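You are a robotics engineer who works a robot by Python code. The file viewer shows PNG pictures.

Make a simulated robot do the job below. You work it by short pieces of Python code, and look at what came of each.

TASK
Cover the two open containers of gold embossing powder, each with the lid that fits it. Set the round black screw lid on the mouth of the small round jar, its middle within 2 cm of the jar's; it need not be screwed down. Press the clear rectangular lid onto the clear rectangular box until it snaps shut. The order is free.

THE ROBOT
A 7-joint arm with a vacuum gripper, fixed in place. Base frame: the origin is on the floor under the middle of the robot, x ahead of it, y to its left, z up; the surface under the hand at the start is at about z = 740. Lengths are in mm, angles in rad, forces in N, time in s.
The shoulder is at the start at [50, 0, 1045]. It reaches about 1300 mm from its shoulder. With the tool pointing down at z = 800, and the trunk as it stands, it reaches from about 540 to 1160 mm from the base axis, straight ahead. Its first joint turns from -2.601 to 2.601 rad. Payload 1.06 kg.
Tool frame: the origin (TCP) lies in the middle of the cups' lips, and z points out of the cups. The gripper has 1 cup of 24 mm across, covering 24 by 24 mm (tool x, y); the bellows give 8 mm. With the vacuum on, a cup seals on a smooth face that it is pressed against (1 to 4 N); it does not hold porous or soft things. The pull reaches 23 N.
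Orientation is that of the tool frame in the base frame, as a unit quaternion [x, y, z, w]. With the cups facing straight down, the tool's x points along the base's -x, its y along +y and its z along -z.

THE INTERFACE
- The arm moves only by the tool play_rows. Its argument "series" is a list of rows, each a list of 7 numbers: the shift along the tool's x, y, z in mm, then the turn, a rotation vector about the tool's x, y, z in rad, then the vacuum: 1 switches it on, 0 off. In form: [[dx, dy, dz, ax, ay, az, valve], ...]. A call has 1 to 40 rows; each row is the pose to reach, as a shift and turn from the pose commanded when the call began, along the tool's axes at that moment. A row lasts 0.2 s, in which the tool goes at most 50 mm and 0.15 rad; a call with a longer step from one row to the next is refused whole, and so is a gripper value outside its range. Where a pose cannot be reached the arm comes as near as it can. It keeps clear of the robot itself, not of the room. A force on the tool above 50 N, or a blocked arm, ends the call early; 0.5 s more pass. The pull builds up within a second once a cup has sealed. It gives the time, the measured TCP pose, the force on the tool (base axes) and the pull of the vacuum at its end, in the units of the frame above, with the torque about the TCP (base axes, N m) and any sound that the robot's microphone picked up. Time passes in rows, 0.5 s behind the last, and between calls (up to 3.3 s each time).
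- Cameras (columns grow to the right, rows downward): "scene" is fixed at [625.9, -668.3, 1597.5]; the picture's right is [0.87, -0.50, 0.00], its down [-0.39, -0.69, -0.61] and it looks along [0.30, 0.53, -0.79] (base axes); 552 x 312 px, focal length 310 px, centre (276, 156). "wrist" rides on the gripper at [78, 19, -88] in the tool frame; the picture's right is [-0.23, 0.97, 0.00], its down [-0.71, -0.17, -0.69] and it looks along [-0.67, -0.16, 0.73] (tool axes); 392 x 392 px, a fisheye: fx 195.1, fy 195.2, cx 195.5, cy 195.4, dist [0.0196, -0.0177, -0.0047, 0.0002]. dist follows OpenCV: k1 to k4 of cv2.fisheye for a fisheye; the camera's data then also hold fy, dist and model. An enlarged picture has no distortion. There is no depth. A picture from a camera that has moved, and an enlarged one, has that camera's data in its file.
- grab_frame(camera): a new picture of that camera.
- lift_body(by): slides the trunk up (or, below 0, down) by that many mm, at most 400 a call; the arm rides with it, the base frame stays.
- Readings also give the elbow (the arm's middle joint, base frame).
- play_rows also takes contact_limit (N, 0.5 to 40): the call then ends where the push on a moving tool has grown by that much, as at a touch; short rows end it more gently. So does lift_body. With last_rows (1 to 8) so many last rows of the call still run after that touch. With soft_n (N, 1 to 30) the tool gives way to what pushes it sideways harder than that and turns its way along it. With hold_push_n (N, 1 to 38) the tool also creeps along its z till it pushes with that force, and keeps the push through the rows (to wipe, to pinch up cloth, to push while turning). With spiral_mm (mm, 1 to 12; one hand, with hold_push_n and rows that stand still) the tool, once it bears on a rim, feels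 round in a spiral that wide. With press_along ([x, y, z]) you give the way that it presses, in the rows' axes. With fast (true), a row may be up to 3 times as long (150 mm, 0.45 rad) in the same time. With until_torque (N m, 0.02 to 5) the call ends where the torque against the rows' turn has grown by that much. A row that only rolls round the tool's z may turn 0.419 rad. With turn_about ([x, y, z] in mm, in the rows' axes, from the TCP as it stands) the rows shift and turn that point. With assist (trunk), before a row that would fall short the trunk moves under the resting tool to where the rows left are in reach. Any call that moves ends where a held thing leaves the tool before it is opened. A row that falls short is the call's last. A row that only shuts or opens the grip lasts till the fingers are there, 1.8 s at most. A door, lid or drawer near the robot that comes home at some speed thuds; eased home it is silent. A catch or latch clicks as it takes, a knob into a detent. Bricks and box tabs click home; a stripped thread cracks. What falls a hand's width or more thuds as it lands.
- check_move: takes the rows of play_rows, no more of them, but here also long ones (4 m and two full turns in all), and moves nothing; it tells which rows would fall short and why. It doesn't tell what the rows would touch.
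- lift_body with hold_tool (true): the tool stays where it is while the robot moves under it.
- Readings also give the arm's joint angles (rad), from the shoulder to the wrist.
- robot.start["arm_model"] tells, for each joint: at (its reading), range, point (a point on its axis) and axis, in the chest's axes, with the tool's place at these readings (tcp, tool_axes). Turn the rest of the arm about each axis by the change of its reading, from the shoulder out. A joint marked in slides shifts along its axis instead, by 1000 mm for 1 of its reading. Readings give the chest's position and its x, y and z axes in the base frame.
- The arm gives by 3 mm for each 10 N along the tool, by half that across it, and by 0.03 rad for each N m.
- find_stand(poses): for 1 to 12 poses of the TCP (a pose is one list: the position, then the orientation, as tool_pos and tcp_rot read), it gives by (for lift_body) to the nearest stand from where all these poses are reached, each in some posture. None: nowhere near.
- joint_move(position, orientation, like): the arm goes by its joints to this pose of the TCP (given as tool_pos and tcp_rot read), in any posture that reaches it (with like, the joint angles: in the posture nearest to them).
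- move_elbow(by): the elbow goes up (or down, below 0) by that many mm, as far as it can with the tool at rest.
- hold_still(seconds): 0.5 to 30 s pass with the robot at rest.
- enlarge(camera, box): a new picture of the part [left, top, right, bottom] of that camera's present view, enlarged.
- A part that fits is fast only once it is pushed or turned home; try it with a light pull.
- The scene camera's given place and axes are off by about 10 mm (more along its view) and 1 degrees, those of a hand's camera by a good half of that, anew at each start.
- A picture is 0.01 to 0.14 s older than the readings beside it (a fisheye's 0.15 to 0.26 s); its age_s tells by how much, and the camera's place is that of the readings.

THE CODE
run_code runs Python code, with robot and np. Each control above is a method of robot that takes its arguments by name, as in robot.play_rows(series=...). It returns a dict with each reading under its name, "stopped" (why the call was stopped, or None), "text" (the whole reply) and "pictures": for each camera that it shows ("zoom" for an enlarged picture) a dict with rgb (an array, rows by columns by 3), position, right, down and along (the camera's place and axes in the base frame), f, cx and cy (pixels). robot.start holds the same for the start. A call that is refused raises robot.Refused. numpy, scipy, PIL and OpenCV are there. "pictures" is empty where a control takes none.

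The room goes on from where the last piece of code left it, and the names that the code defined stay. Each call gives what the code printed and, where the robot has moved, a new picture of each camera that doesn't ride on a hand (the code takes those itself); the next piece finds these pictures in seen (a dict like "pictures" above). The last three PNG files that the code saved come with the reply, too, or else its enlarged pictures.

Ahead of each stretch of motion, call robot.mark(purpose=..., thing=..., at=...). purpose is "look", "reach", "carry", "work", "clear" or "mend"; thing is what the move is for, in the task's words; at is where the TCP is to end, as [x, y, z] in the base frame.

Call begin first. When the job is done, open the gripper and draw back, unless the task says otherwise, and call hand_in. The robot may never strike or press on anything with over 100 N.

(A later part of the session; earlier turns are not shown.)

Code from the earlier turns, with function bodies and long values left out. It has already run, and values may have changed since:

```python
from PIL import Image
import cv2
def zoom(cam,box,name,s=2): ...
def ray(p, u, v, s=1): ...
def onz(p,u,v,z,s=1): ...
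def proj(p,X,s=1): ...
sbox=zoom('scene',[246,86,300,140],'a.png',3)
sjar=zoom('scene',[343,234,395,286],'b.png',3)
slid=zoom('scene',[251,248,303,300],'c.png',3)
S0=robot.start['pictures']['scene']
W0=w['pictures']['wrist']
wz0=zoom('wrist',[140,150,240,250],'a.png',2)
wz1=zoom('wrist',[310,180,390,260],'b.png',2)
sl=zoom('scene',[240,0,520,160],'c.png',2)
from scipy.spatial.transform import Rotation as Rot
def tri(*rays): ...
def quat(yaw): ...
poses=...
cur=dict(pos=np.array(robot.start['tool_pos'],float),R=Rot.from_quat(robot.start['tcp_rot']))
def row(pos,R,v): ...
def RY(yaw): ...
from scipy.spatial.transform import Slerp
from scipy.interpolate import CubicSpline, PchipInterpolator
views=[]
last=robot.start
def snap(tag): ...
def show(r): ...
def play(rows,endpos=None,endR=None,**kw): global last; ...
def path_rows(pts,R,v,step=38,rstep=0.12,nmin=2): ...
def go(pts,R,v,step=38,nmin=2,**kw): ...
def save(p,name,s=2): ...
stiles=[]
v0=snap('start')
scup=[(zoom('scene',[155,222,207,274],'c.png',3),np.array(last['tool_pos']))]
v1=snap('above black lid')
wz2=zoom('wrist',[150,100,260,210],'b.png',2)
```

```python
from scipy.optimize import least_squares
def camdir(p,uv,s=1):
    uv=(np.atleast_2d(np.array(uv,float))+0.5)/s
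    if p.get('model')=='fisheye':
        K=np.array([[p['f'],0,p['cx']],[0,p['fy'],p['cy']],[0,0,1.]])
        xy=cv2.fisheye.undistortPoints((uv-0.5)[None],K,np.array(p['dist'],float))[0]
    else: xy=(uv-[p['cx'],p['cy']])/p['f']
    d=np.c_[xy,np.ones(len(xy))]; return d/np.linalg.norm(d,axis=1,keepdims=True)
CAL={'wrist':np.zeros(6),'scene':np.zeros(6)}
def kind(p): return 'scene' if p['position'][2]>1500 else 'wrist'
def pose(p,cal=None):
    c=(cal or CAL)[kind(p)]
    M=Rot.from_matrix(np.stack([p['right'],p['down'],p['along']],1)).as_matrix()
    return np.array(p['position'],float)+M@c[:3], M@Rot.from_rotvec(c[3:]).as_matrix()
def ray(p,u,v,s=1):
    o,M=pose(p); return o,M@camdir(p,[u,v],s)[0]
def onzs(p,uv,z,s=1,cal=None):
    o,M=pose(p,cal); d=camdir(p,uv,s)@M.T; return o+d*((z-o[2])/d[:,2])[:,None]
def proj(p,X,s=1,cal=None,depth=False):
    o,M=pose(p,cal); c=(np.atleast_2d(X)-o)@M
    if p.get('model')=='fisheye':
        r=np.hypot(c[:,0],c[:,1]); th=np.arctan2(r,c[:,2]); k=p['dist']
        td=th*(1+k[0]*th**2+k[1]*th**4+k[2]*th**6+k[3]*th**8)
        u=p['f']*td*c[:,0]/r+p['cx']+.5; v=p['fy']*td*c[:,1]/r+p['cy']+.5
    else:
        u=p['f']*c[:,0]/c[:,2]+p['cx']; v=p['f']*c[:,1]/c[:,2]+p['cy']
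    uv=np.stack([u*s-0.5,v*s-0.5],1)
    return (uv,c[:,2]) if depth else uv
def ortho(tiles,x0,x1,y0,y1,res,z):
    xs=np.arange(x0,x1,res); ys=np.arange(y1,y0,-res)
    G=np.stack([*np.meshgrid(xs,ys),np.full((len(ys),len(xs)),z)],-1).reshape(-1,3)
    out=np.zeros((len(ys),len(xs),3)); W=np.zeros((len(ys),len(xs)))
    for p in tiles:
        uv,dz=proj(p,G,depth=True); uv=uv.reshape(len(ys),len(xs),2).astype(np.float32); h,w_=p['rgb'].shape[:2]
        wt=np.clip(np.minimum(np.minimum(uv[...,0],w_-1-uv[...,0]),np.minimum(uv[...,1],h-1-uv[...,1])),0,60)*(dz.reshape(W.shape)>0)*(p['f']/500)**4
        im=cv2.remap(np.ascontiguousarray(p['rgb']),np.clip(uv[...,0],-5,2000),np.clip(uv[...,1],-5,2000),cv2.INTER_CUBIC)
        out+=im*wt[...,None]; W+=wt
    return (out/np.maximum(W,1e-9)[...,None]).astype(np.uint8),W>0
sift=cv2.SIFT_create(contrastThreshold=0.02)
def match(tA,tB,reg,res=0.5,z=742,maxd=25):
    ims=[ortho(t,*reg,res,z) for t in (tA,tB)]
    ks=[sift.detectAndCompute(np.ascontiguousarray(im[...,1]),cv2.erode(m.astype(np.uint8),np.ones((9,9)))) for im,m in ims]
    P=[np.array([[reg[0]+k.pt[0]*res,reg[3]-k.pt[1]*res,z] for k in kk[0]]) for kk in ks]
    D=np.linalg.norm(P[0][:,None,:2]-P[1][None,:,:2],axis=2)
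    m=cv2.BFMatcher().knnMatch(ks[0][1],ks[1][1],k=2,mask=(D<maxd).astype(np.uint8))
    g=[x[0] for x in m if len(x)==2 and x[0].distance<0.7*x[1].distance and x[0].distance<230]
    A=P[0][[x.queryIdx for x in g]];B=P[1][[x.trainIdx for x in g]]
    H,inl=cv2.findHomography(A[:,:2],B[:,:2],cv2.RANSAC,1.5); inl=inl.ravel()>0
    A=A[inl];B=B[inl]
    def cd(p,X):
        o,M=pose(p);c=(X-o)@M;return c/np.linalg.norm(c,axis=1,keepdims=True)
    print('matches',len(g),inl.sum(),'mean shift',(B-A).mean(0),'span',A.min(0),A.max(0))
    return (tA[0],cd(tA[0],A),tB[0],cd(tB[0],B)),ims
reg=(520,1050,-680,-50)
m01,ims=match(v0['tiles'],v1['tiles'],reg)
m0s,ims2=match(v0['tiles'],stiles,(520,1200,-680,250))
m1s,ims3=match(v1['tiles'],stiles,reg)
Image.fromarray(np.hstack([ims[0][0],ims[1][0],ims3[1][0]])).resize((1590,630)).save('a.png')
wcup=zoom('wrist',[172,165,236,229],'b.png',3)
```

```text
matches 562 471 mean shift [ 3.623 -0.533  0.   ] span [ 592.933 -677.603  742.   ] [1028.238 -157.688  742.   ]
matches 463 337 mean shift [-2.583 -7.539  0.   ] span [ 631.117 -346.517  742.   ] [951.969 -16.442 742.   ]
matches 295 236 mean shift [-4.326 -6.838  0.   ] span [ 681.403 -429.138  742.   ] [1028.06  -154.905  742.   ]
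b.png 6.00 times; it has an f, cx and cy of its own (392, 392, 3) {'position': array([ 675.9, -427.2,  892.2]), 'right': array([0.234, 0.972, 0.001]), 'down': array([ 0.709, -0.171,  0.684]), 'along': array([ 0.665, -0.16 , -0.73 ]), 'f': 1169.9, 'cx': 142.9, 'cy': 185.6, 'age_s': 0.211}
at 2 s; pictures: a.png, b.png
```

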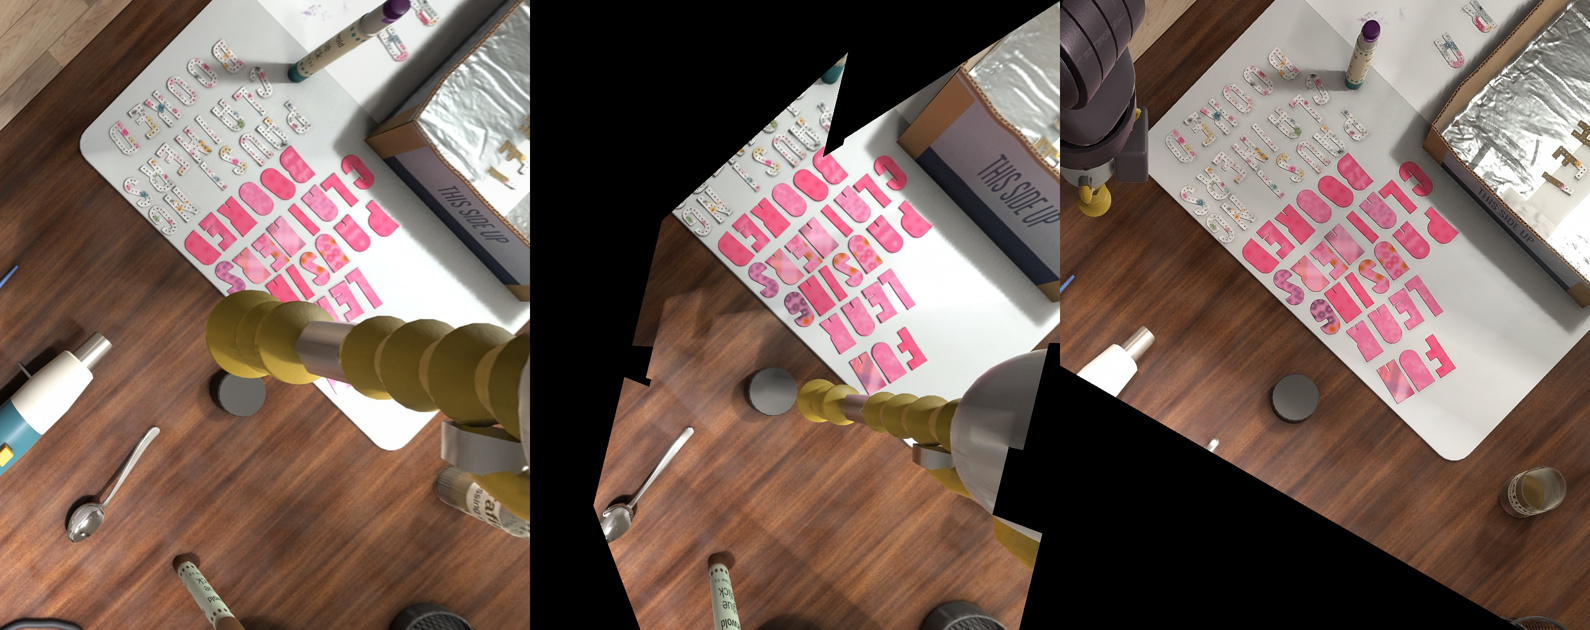

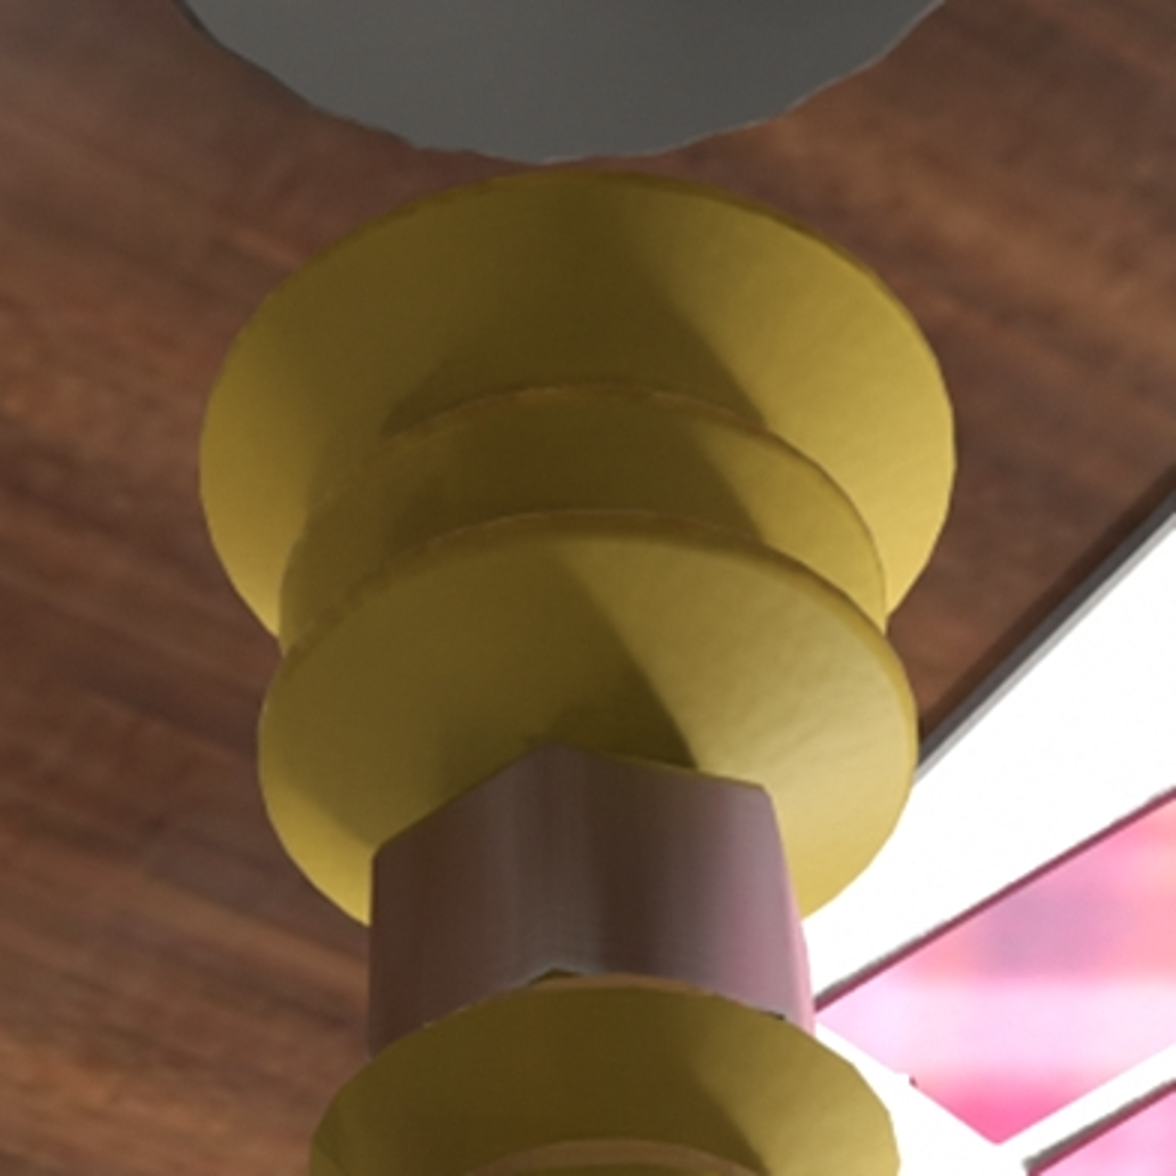

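```python
cup_uv=[(277,637),(230,570),(200,470),(222,360),(270,292),(350,228),(450,186),(570,169),(690,181),(790,219),(875,277),(935,360),(955,450),(935,550),(890,620)]
scup_uv=[(712,500),(735,545),(770,566),(810,571),(860,556),(905,519),(930,465),(928,415),(905,380)]
matches=[m01,m0s,m1s]
def tri2(oA,dA,oB,dB):
    w0=oA-oB;b=(dA*dB).sum(1);d=dA@w0;e=dB@w0
    sA=(b*e-d)/(1-b*b); sB=(e-b*d)/(1-b*b)
    n=np.cross(dA,dB); sn=np.linalg.norm(n,axis=1); n/=sn[:,None]
    return (oA+dA*sA[:,None]+oB+dB*sB[:,None])/2, n@w0, sn
def onmat(X):
    # mat corners approx
    a=np.array([595,-195.]); e1=np.array([0.705,-0.709]); e2=np.array([0.709,0.705])
    u=(X[:,:2]-a)@e1; v=(X[:,:2]-a)@e2
    return (u>0)&(u<445)&(v>0)&(v<560)
for m in matches: pass
def matflag(m):
    o,M=pose(m[0]); d=m[1]@M.T; return onmat(o+d*((742-o[2])/d[:,2])[:,None])
def ba(verbose=True):
    flags=[matflag(m) for m in matches]
    def res(x,parts=False):
        cal={'wrist':x[:6],'scene':x[6:12]}; zt,zm,rc=x[12:15]; out=[]
        for m,fl in zip(matches,flags):
            oA,MA=pose(m[0],cal);oB,MB=pose(m[2],cal); dA=m[1]@MA.T; dB=m[3]@MB.T
            z=zt+zm*fl
            A=oA+dA*((z-oA[2])/dA[:,2])[:,None];B=oB+dB*((z-oB[2])/dB[:,2])[:,None]
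            out.append(((A-B)[:,:2]).ravel()/0.6)
        o,M=pose(wcup,cal); Ri=v1['R'].inv(); ot=Ri.apply(o-v1['pos']); d=Ri.apply(camdir(wcup,cup_uv,3)@M.T)
        X=ot+d*((0-ot[2])/d[:,2])[:,None]; out.append((np.hypot(X[:,0],X[:,1])-rc)/0.08)
        X=onzs(scup[0][0],scup_uv,scup[0][1][2],3,cal)-scup[0][1]; out.append((np.hypot(X[:,0],X[:,1])-rc)/0.3)
        out.append(np.r_[x[:3]/4,x[3:6]/0.008,x[6:9]/10,x[9:12]/0.015,(zt-740)/5,(zm-2)/2,(rc-12)/0.2])
        return out if parts else np.concatenate(out)
    s=least_squares(res,np.r_[CAL['wrist'],CAL['scene'],740,2,12],loss='soft_l1',x_scale=np.r_[[1]*3,[.002]*3,[1]*3,[.002]*3,1,1,.1])
    CAL['wrist']=s.x[:6];CAL['scene']=s.x[6:12]
    print(s.x[:3],s.x[3:6]*1000,s.x[6:9],s.x[9:12]*1000,s.x[12:]); print([round(float(np.median(np.abs(o))),2) for o in res(s.x,True)])
    return s
s=ba()
def circ(P):
    A=np.c_[2*P[:,:2],np.ones(len(P))];b=(P[:,:2]**2).sum(1);c=np.linalg.lstsq(A,b,rcond=None)[0]
    r=np.sqrt(c[2]+c[0]**2+c[1]**2); return np.r_[c[:2],r,np.std(np.linalg.norm(P[:,:2]-c[:2],axis=1))]
lid_w=[(194,388),(205,337),(243,283),(300,247),(370,236),(440,249),(497,280),(530,325),(545,385),(530,450),(490,502),(430,536),(370,544),(310,535),(245,497),(205,440)]
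lid_s=[(673,462),(690,390),(745,327),(826,305),(905,325),(962,385),(979,460),(958,540),(905,596),(826,617),(745,595),(690,535)]
for z in (746,748,750,752,754): print(z,circ(onzs(wz2,lid_w,z,2)),circ(onzs(slid,lid_s,z,3)))
jar_top=[(705,390),(720,335),(770,290),(835,276),(900,292),(965,340),(1000,400),(1002,470),(975,525),(930,558),(870,565),(800,545),(745,500),(713,445)]
jar_bot=[(634,520),(642,575),(675,628),(725,665),(785,680),(840,672),(885,645)]
print('bottom',circ(onzs(sjar,jar_bot,s.x[12]+1,3)))
for z in (775,780,785,790,795): print(z,circ(onzs(sjar,jar_top,z,3)))
```

```text
[-4.918  0.329  0.803] [ -4.79    1.42  -13.558] [ 3.162 -8.292  3.696] [-5.102 -1.845 -6.589] [736.635   1.611  12.65 ]
[0.3, 0.3, 0.33, 1.02, 0.84, 0.37]
746 [ 761.03  -446.116   23.176    0.223] [ 760.535 -445.653   22.881    0.134]
748 [ 759.857 -445.924   22.859    0.22 ] [ 760.236 -446.16    22.827    0.133]
750 [ 758.684 -445.733   22.541    0.217] [ 759.938 -446.668   22.773    0.133]
752 [ 757.511 -445.542   22.223    0.214] [ 759.639 -447.175   22.72     0.133]
754 [ 756.339 -445.35    21.905    0.211] [ 759.34  -447.683   22.666    0.132]
bottom [ 988.349 -542.295   20.988    0.241]
775 [ 995.676 -539.255   21.909    0.229]
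780 [ 993.477 -540.      21.777    0.227]
785 [ 991.278 -540.746   21.644    0.226]
790 [ 989.079 -541.491   21.511    0.225]
795 [ 986.88  -542.237   21.378    0.223]
at 2 s; pictures: none, as the robot has not moved
```

```python
robot.mark(purpose='reach',thing='round black screw lid',at=[760,-446,746])
off=np.array(last['tool_pos'])-cur['pos']; print('offset measured-commanded',off)
r=go([[759.3,-446.3,758]],RY(0),0)
def down(dz,v,step=2.0,**kw):
    n=int(np.ceil(dz/step)); rows=[[0,0,dz*(i+1)/n,0,0,0,v] for i in range(n)]
    return play(rows,cur['pos']+cur['R'].apply([0,0,dz]),cur['R'],**kw)
r=down(18,1,step=2.5,contact_limit=3)
wz3=zoom('wrist',[150,140,260,250],'b.png',2)
```

```text
offset measured-commanded [0.9 0.4 0. ]
clock: 3.3
tool_pos: [759.4, -445.7, 758.0]
tcp_rot: [0.0, 1.0, 0.0, 0.001]
force: [-0.2, 0.2, -0.3]
moment: [0.02, -0.03, -0.04]
pull: 0.0
joint angles: [0.562, 1.459, 0.155, 0.208, 0.0, -1.459, -0.562]
elbow: [673.8, -393.8, 961.8]
joints allow a turn about the tool's z of: [3.491, -2.443]
trunk travel left (down, up): [-540.0, 170.0]
chest position: [0.3, 0.2, 1044.7]
chest axes: [[1.0, 0.0, 0.0], [0.0, 1.0, 0.0], [0.0, 0.0, 1.0]]
clock: 4.8
tool_pos: [758.8, -445.9, 751.5]
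tcp_rot: [0.0, 1.0, 0.0, 0.001]
force: [-0.1, -0.2, 0.1]
moment: [-0.01, 0.0, -0.01]
pull: 22.5
joint angles: [0.562, 1.452, 0.155, 0.208, 0.0, -1.452, -0.562]
elbow: [676.8, -395.0, 956.8]
joints allow a turn about the tool's z of: [3.491, -2.443]
trunk travel left (down, up): [-540.0, 170.0]
chest position: [0.3, 0.2, 1044.6]
chest axes: [[1.0, 0.0, 0.0], [0.0, 1.0, 0.0], [0.0, 0.0, 1.0]]
stopped in row 5: the force on the tool changed by as much as was asked; the commanded pose now lies on the row's line, as far along as the tool got
b.png 3.35 times; it has an f, cx and cy of its own (392, 392, 3) {'position': array([ 681.7, -425.5,  840. ]), 'right': array([ 0.235,  0.972, -0.   ]), 'down': array([ 0.708, -0.171,  0.685]), 'along': array([ 0.666, -0.161, -0.729]), 'f': 653.5, 'cx': 160.5, 'cy': 197.3, 'age_s': 0.205}
at 5 s; pictures: scene, b.png
```

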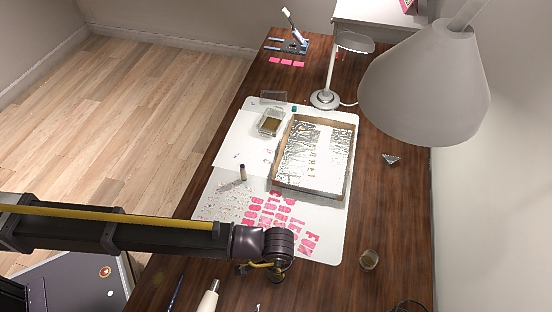

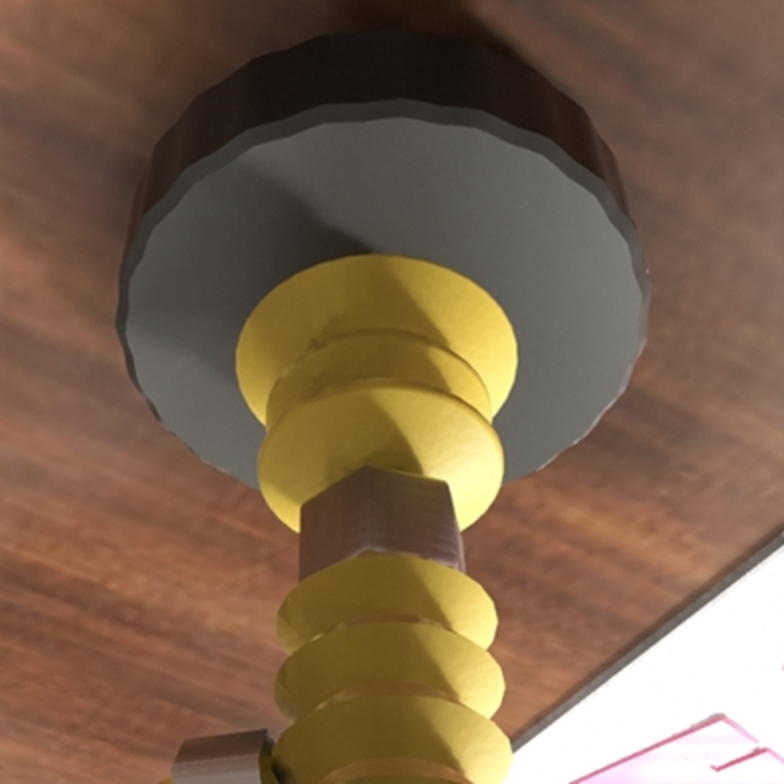

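```python
v2=snap('on black lid')
lid_w3=[(127,322),(135,268),(165,215),(215,168),(300,131),(405,117),(490,131),(548,158),(600,203),(632,255),(642,310),(630,370),(598,422),(545,464),(505,482),(255,486),(203,459),(160,418),(135,372)]
for z in (746,748,750,752,754): print(z,circ(onzs(wz3,lid_w3,z,2)))
m12,ims=match(v1['tiles'],v2['tiles'],(620,950,-620,-250),res=0.3,z=739)
matches.append(m12); s=ba()
for z in (746,748,750,752,754): print(z,circ(onzs(wz3,lid_w3,z,2)),circ(onzs(wz2,lid_w,z,2)))
wcup2=zoom('wrist',[172,165,236,229],'b.png',3)
sz=zoom('scene',[251,248,303,300],'c.png',3)
```

```text
746 [ 762.147 -443.844   24.304    0.129]
748 [ 760.421 -443.559   23.785    0.126]
750 [ 758.694 -443.273   23.266    0.123]
752 [ 756.968 -442.987   22.747    0.12 ]
754 [ 755.241 -442.701   22.228    0.118]
matches 512 424 mean shift [2.031 4.016 0.   ] span [ 639.331 -613.833  739.   ] [ 920.915 -265.636  739.   ]
[-4.863 -0.273  3.988] [-9.166  2.071  6.307] [-11.512  14.688   1.154] [19.973 19.788  4.064] [734.729   5.157  12.299]
[0.87, 0.42, 0.56, 5.12, 1.15, 6.49, 1.15]
746 [ 762.416 -443.741   23.755    0.136] [ 762.326 -445.578   22.856    0.279]
748 [ 760.67  -443.456   23.232    0.133] [ 761.137 -445.396   22.537    0.275]
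750 [ 758.923 -443.172   22.71     0.13 ] [ 759.947 -445.213   22.217    0.271]
752 [ 757.176 -442.888   22.187    0.127] [ 758.758 -445.03    21.898    0.267]
754 [ 755.429 -442.604   21.665    0.124] [ 757.568 -444.848   21.578    0.263]
b.png 6.00 times; it has an f, cx and cy of its own (392, 392, 3) {'position': array([ 681.7, -425.5,  840. ]), 'right': array([ 0.235,  0.972, -0.   ]), 'down': array([ 0.708, -0.171,  0.685]), 'along': array([ 0.666, -0.161, -0.729]), 'f': 1169.9, 'cx': 142.9, 'cy': 185.6, 'age_s': 0.205}
c.png 6.00 times; it has an f, cx and cy of its own (312, 552, 3) {'position': array([ 625.9, -668.3, 1597.5]), 'right': array([ 0.868, -0.497,  0.   ]), 'down': array([-0.394, -0.689, -0.608]), 'along': array([ 0.302,  0.528, -0.794]), 'f': 1857.5, 'cx': 270.0, 'cy': -552.0, 'age_s': 0.021}
at 5 s; pictures: b.png, c.png
```

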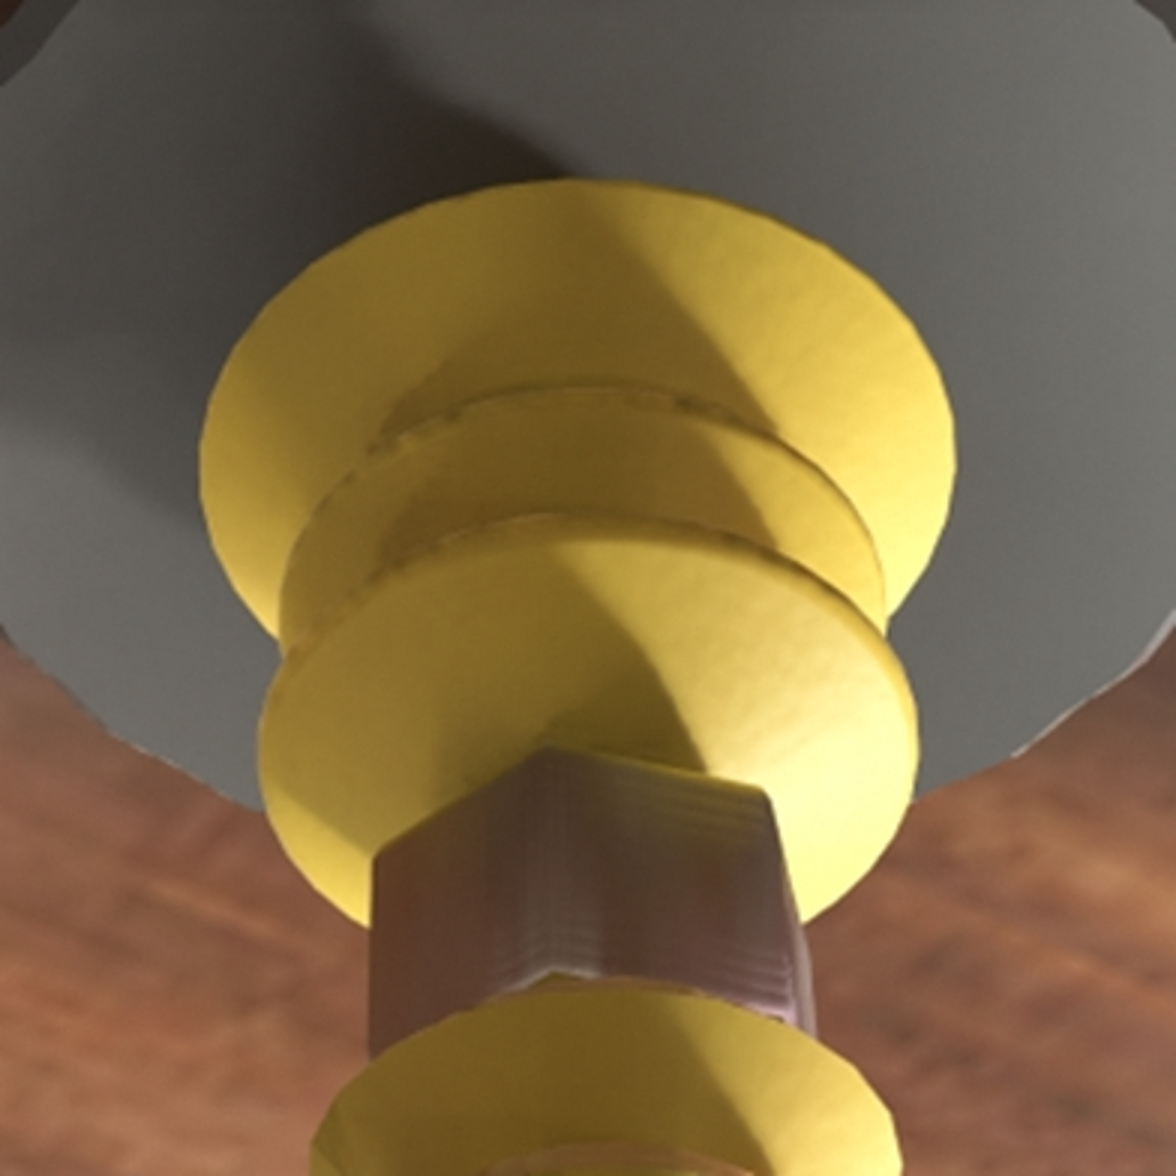

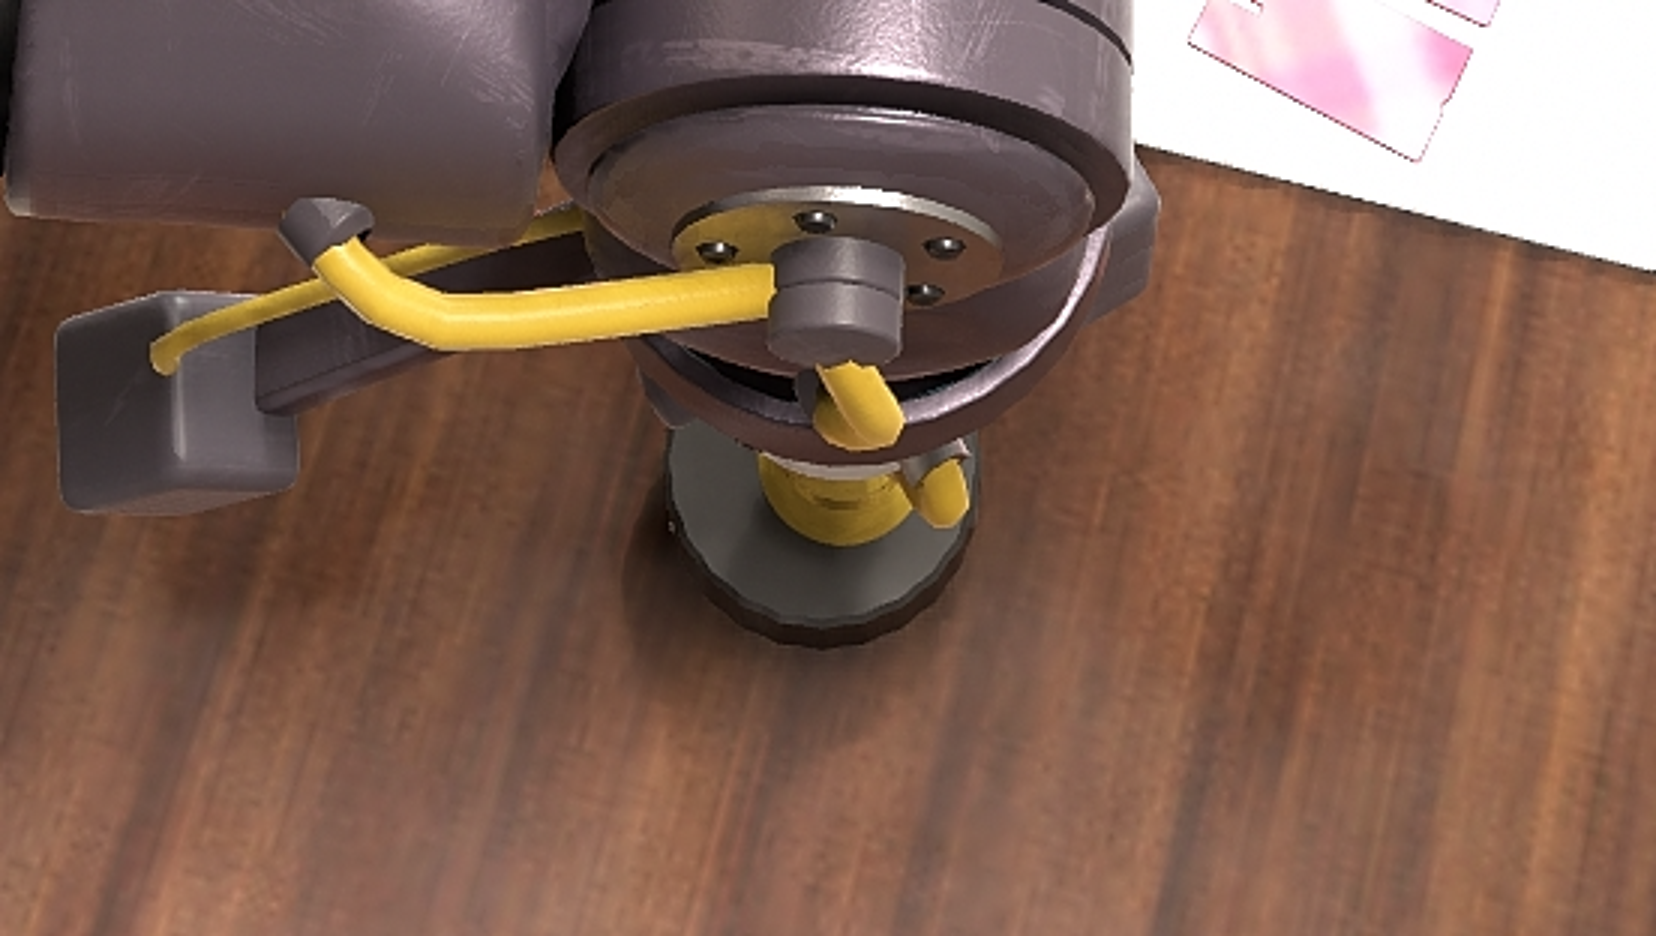

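```python
v0['cmd']=None; v1['cmd']=np.array([752,-446,805.]); v2['cmd']=np.array([759.3,-446.3,751.5])
def key(p): return tuple(np.round(p['position'],1))
def Mof(p): return Rot.from_matrix(np.stack([p['right'],p['down'],p['along']],1))
Mn=Rot.concatenate([v['R'].inv()*Mof(v['full']) for v in views]).mean(); tn=np.array([77.8,18.8,-87.7])
print(Mn.as_matrix().T)
CAL={'wrist':np.zeros(6),'scene':np.zeros(6),'v':{}}
def vof(p):
    for v in views:
        if key(v['full'])==key(p): return v
    raise KeyError
def toolpose(v,cal=None):
    d=(cal or CAL)['v'].get(v['tag'],np.zeros(6))
    if 'p0' not in v:
        Rc=Mof(v['full'])*Mn.inv(); R=Rot.concatenate([v['R'],Rc]).mean()
        ps=[v['pos'],v['full']['position']-R.apply(tn)];ws=[4,1]
        if v.get('cmd') is not None: ps.append(v['cmd']);ws.append(4)
        v['p0']=np.average(ps,axis=0,weights=ws); v['R0']=R
    return v['p0']+d[:3],Rot.from_rotvec(d[3:])*v['R0']
def pose(p,cal=None):
    c=(cal or CAL)[kind(p)]
    if kind(p)=='scene':
        M=Mof(p).as_matrix(); return np.array(p['position'],float)+M@c[:3], M@Rot.from_rotvec(c[3:]).as_matrix()
    t,R=toolpose(vof(p),cal)
    return t+R.apply(tn+Mn.apply(c[:3])),(R*Mn*Rot.from_rotvec(c[3:])).as_matrix()
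cup_uv2=[(277,637),(230,572),(200,475),(222,368),(270,298),(350,238),(450,195),(580,179),(690,190),(790,226),(875,287),(935,368),(955,455),(935,552),(890,620)]
scups=[(scup[0][0],scup_uv,v0),(sz,[(759,460),(765,497),(790,530),(835,546),(880,537),(908,513)],v2)]
ZT=[740,3]
def ba():
    flags=[matflag(m) for m in matches]; nv=len(views)
    subs=[np.random.RandomState(0).permutation(len(m[1]))[:200] for m in matches]
    def unpack(x): return {'wrist':x[:6],'scene':x[6:12],'v':{v['tag']:x[15+6*i:21+6*i] for i,v in enumerate(views)}}
    def res(x,parts=False):
        cal=unpack(x); zt,zm,rc=x[12:15]; out=[]
        for m,fl,ii in zip(matches,flags,subs):
            oA,MA=pose(m[0],cal);oB,MB=pose(m[2],cal); dA=m[1][ii]@MA.T; dB=m[3][ii]@MB.T
            z=zt+zm*fl[ii]
            A=oA+dA*((z-oA[2])/dA[:,2])[:,None];B=oB+dB*((z-oB[2])/dB[:,2])[:,None]
            out.append(((A-B)[:,:2]).ravel()/0.5)
        o,M=pose(wcup2,cal); t,R=toolpose(v2,cal); Ri=R.inv(); ot=Ri.apply(o-t); d=Ri.apply(camdir(wcup2,cup_uv2,3)@M.T)
        X=ot+d*((0-ot[2])/d[:,2])[:,None]; out.append((np.hypot(X[:,0],X[:,1])-rc)/0.15)
        for p,uv,v in scups:
            t,R=toolpose(v,cal); X=onzs(p,uv,t[2],3,cal)-t; out.append((np.hypot(X[:,0],X[:,1])-rc)/0.3)
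        out.append(np.r_[x[:3]/4,x[3:6]/0.008,x[6:9]/10,x[9:12]/0.015,(zt-ZT[0])/ZT[1],(zm-2)/2,(rc-12)/0.7])
        out.append(x[15:]/np.tile([.4]*3+[.001]*3,nv))
        if parts: return out
        rb=np.concatenate(out[:len(matches)]); rb=np.sign(rb)*np.sqrt(2*(np.sqrt(1+rb**2)-1))
        return np.concatenate([rb]+out[len(matches):])
    x0=np.r_[CAL['wrist'],CAL['scene'],740,2,12,np.concatenate([CAL['v'].get(v['tag'],np.zeros(6)) for v in views])]
    sc=np.r_[[1]*3,[.002]*3]
    s=least_squares(res,x0,x_scale=np.r_[sc,sc,1,1,.1,np.tile(sc,nv)],diff_step=None,max_nfev=40)
    CAL.update(unpack(s.x))
    sd=np.sqrt(np.diag(np.linalg.inv(s.jac.T@s.jac)))
    print('wrist',s.x[:3],s.x[3:6]*1000,'scene',s.x[6:9],s.x[9:12]*1000,'zt,zm,rc',s.x[12:15],sd[12:15]); print([round(float(np.median(np.abs(o))),2) for o in res(s.x,True)])
    for v in views: print(v['tag'],toolpose(v)[0],CAL['v'][v['tag']][:3],CAL['v'][v['tag']][3:]*1000)
    return s
s=ba()
for z in (748,750,752,754): print(z,circ(onzs(wz3,lid_w3,z,2)),circ(onzs(wz2,lid_w,z,2)),circ(onzs(slid,lid_s,z,3)))
print('bottom',circ(onzs(sjar,jar_bot,s.x[12]+1,3)))
for z in (785,790,795): print(z,circ(onzs(sjar,jar_top,z,3)))
```

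```text
[[-0.234  0.972 -0.   ]
 [-0.71  -0.171 -0.683]
 [-0.664 -0.16   0.73 ]]
wrist [-4.79   0.919  1.761] [-1.444 -1.427 -8.025] scene [ 0.079 -0.5   11.348] [0.174 1.21  0.506] zt,zm,rc [739.202   2.12   12.589] [0.395 0.214 0.051]
[0.3, 0.34, 0.35, 0.19, 0.45, 0.23, 0.86, 0.18, 0.42]
start [ 577.589 -354.775  961.114] [ 0.152 -0.007 -0.416] [-0.149 -0.867 -0.052]
above black lid [ 751.754 -445.261  806.101] [-0.851  0.56   1.142] [ 0.331  0.452 -0.021]
on black lid [ 759.815 -446.47   750.912] [ 0.693 -0.563 -0.698] [-0.076  0.396  0.173]
748 [ 759.393 -445.655   23.193    0.124] [ 758.932 -445.542   22.986    0.231] [ 757.824 -444.668   22.589    0.127]
750 [ 757.682 -445.367   22.677    0.121] [ 757.768 -445.35    22.669    0.228] [ 757.519 -445.185   22.536    0.127]
752 [ 755.97  -445.078   22.16     0.118] [ 756.605 -445.158   22.352    0.225] [ 757.214 -445.702   22.482    0.126]
754 [ 754.259 -444.79    21.643    0.116] [ 755.441 -444.965   22.035    0.222] [ 756.909 -446.219   22.428    0.126]
bottom [ 981.502 -541.79    20.664    0.234]
785 [ 985.231 -540.216   21.396    0.214]
790 [ 983.019 -540.973   21.263    0.213]
795 [ 980.807 -541.731   21.13     0.212]
at 5 s; pictures: none, as the robot has not moved
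```

```python
cur['pos']=np.array([759.3,-446.3,751.2])
robot.mark(purpose='carry',thing='round black screw lid',at=[983.6,-542.7,796])
r=go([[768,-450,795],[860,-490,848],[983.6,-542.7,850]],RY(0),1)
v3=snap('above jar'); v3['cmd']=cur['pos'].copy()
save(v3['full'],'a.png')
wz4=zoom('wrist',[150,95,260,205],'b.png',3)
wz5=zoom('wrist',[150,140,260,250],'a.png',2)
sz=zoom('scene',[350,226,402,278],'c.png',3)
```

```text
clock: 7.4
tool_pos: [981.7, -544.4, 849.9]
tcp_rot: [0.0, 1.0, 0.0, 0.001]
force: [0.6, 0.2, -0.3]
moment: [0.03, 0.03, -0.01]
pull: 23.2
joint angles: [0.527, 1.569, 0.281, 0.318, 0.0, -1.571, -0.529]
elbow: [894.2, -492.4, 1041.2]
joints allow a turn about the tool's z of: [3.491, -2.443]
trunk travel left (down, up): [-540.0, 170.0]
chest position: [0.3, 0.2, 1044.7]
chest axes: [[1.0, 0.0, -0.0001], [0.0, 1.0, 0.0], [0.0001, 0.0, 1.0]]
b.png 3.15 times; it has an f, cx and cy of its own (392, 392, 3) {'position': array([ 904.3, -524.8,  937.8]), 'right': array([0.236, 0.972, 0.002]), 'down': array([ 0.709, -0.173,  0.684]), 'along': array([ 0.665, -0.161, -0.729]), 'f': 615.1, 'cx': 160.0, 'cy': 360.5, 'age_s': 0.189}
a.png 3.35 times; it has an f, cx and cy of its own (392, 392, 3) {'position': array([ 904.3, -524.8,  937.8]), 'right': array([0.236, 0.972, 0.002]), 'down': array([ 0.709, -0.173,  0.684]), 'along': array([ 0.665, -0.161, -0.729]), 'f': 653.5, 'cx': 160.5, 'cy': 197.3, 'age_s': 0.189}
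c.png 6.00 times; it has an f, cx and cy of its own (312, 552, 3) {'position': array([ 625.9, -668.3, 1597.5]), 'right': array([ 0.868, -0.497,  0.   ]), 'down': array([-0.394, -0.689, -0.608]), 'along': array([ 0.302,  0.528, -0.794]), 'f': 1857.5, 'cx': -324.0, 'cy': -420.0, 'age_s': 0.038}
at 7 s; pictures: scene, b.png, a.png, c.png
```

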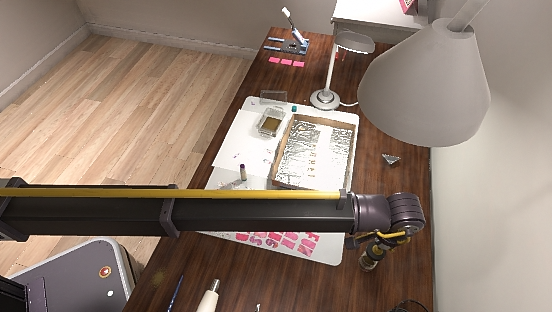

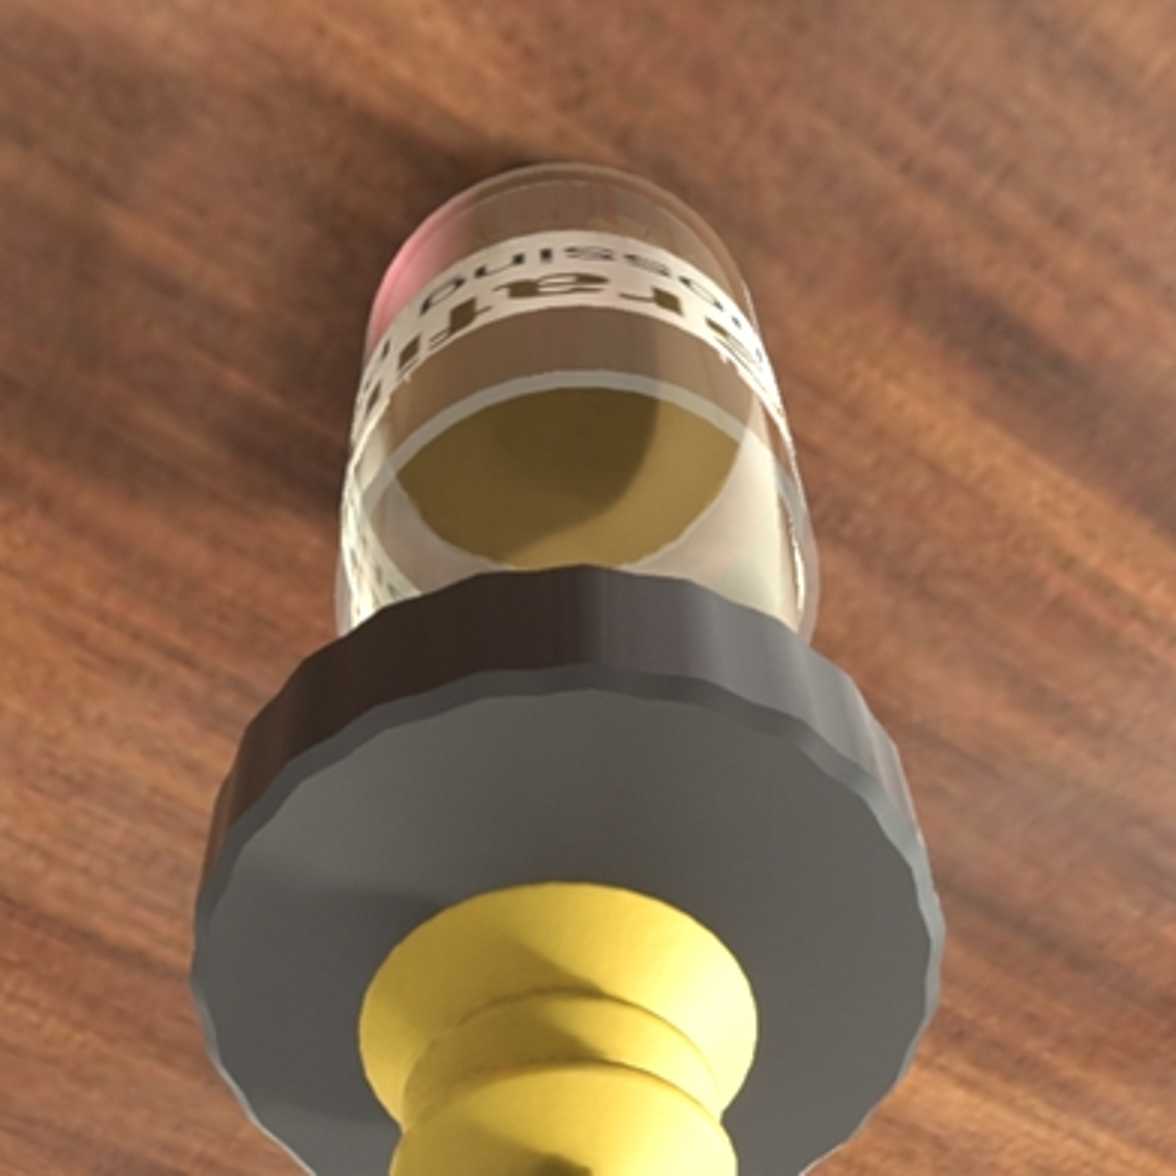

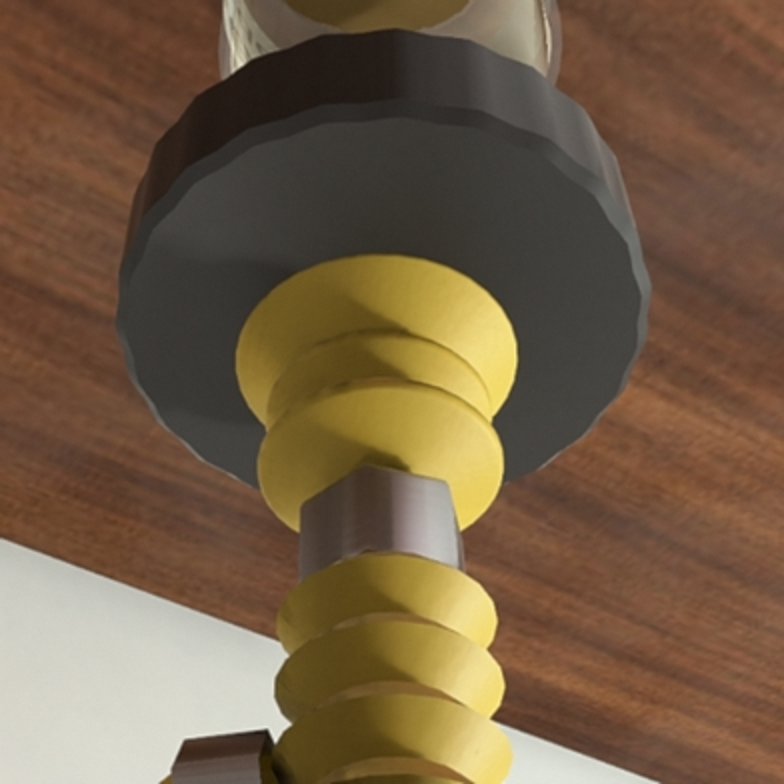

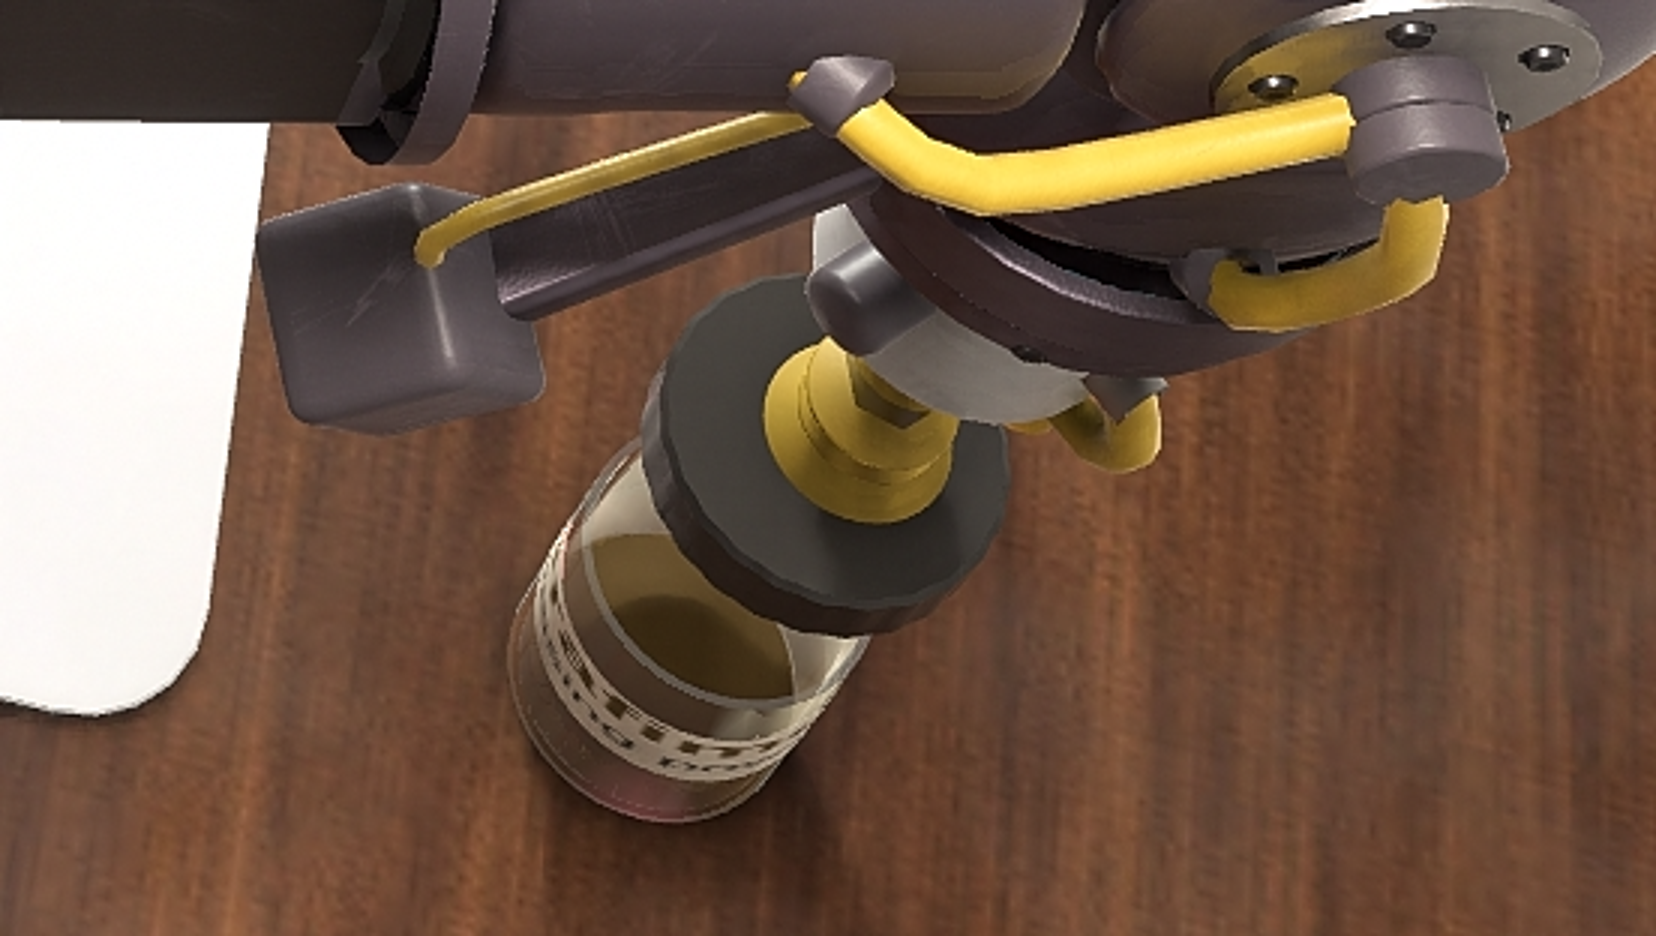

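```python
m3s,ims=match(v3['tiles'],stiles,(800,1200,-720,-300),res=0.5,z=739.5,maxd=12)
m30,ims=match(v3['tiles'],v0['tiles'],(750,1200,-800,-300),res=0.5,z=739.5,maxd=12)
matches+= [m3s,m30]
scups.append((sz,[(800,350),(775,373),(764,415),(778,465),(820,507),(875,523),(920,513),(948,482)],v3))
s=ba()
jw_top=[(336,615),(340,545),(362,490),(400,440),(460,398),(520,375),(580,369),(650,378),(715,405),(770,455),(808,520),(819,580),(812,635)]
jw_bot=[(380,285),(410,235),(460,192),(515,167),(570,162),(630,172),(685,200),(730,250)]
print('bottom',circ(onzs(sjar,jar_bot,s.x[12]+1,3)),circ(onzs(wz4,jw_bot,s.x[12]+1,3)))
for z in (785,788,791,794): print(z,circ(onzs(sjar,jar_top,z,3)),circ(onzs(wz4,jw_top,z,3)))
t,R=toolpose(v3)
print('lid',circ(onzs(wz5,lid_w3,t[2]-0.5,2)),circ(onzs(sz,[(770,279),(725,295),(685,333),(663,385),(665,440),(690,500),(740,555),(800,591),(860,603),(925,590),(980,550),(1004,490)],t[2]-.5,3)))
```

```text
matches 47 39 mean shift [-2.612 -0.488  0.   ] span [ 855.292 -644.098  739.5  ] [1186.743 -314.589  739.5  ]
matches 27 12 mean shift [-2.86  -0.549  0.   ] span [ 812.714 -703.722  739.5  ] [1041.237 -348.723  739.5  ]
wrist [-5.127  1.13   1.021] [  0.686   1.498 -10.682] scene [ 0.846 -0.135 10.986] [ 1.067 -0.969 -1.914] zt,zm,rc [739.161   2.292  12.628] [0.33  0.156 0.045]
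[0.29, 0.36, 0.37, 0.2, 0.95, 0.38, 0.6, 0.49, 1.74, 3.07, 0.19, 1.07]
start [ 577.354 -355.001  961.262] [-0.083 -0.233 -0.268] [-1.193 -2.714 -0.983]
above black lid [ 752.134 -445.113  805.957] [-0.471  0.709  0.999] [-0.543 -1.066 -0.619]
on black lid [ 760.16  -446.279  750.676] [ 1.037 -0.372 -0.934] [-0.711 -1.076 -0.476]
above jar [ 982.115 -543.673  850.215] [-0.49  -0.113  0.233] [2.55  4.656 2.243]
bottom [ 981.824 -540.67    20.668    0.233] [ 983.994 -540.564   21.322    0.053]
785 [ 985.536 -539.121   21.406    0.213] [ 987.639 -541.308   22.071    0.101]
788 [ 984.209 -539.583   21.326    0.213] [ 986.018 -541.098   21.639    0.099]
791 [ 982.883 -540.044   21.246    0.212] [ 984.396 -540.888   21.207    0.097]
794 [ 981.556 -540.506   21.166    0.211] [ 982.774 -540.677   20.775    0.095]
lid [ 979.522 -542.451   22.653    0.139] [ 980.494 -542.66    22.706    0.122]
at 7 s; pictures: none, as the robot has not moved
```

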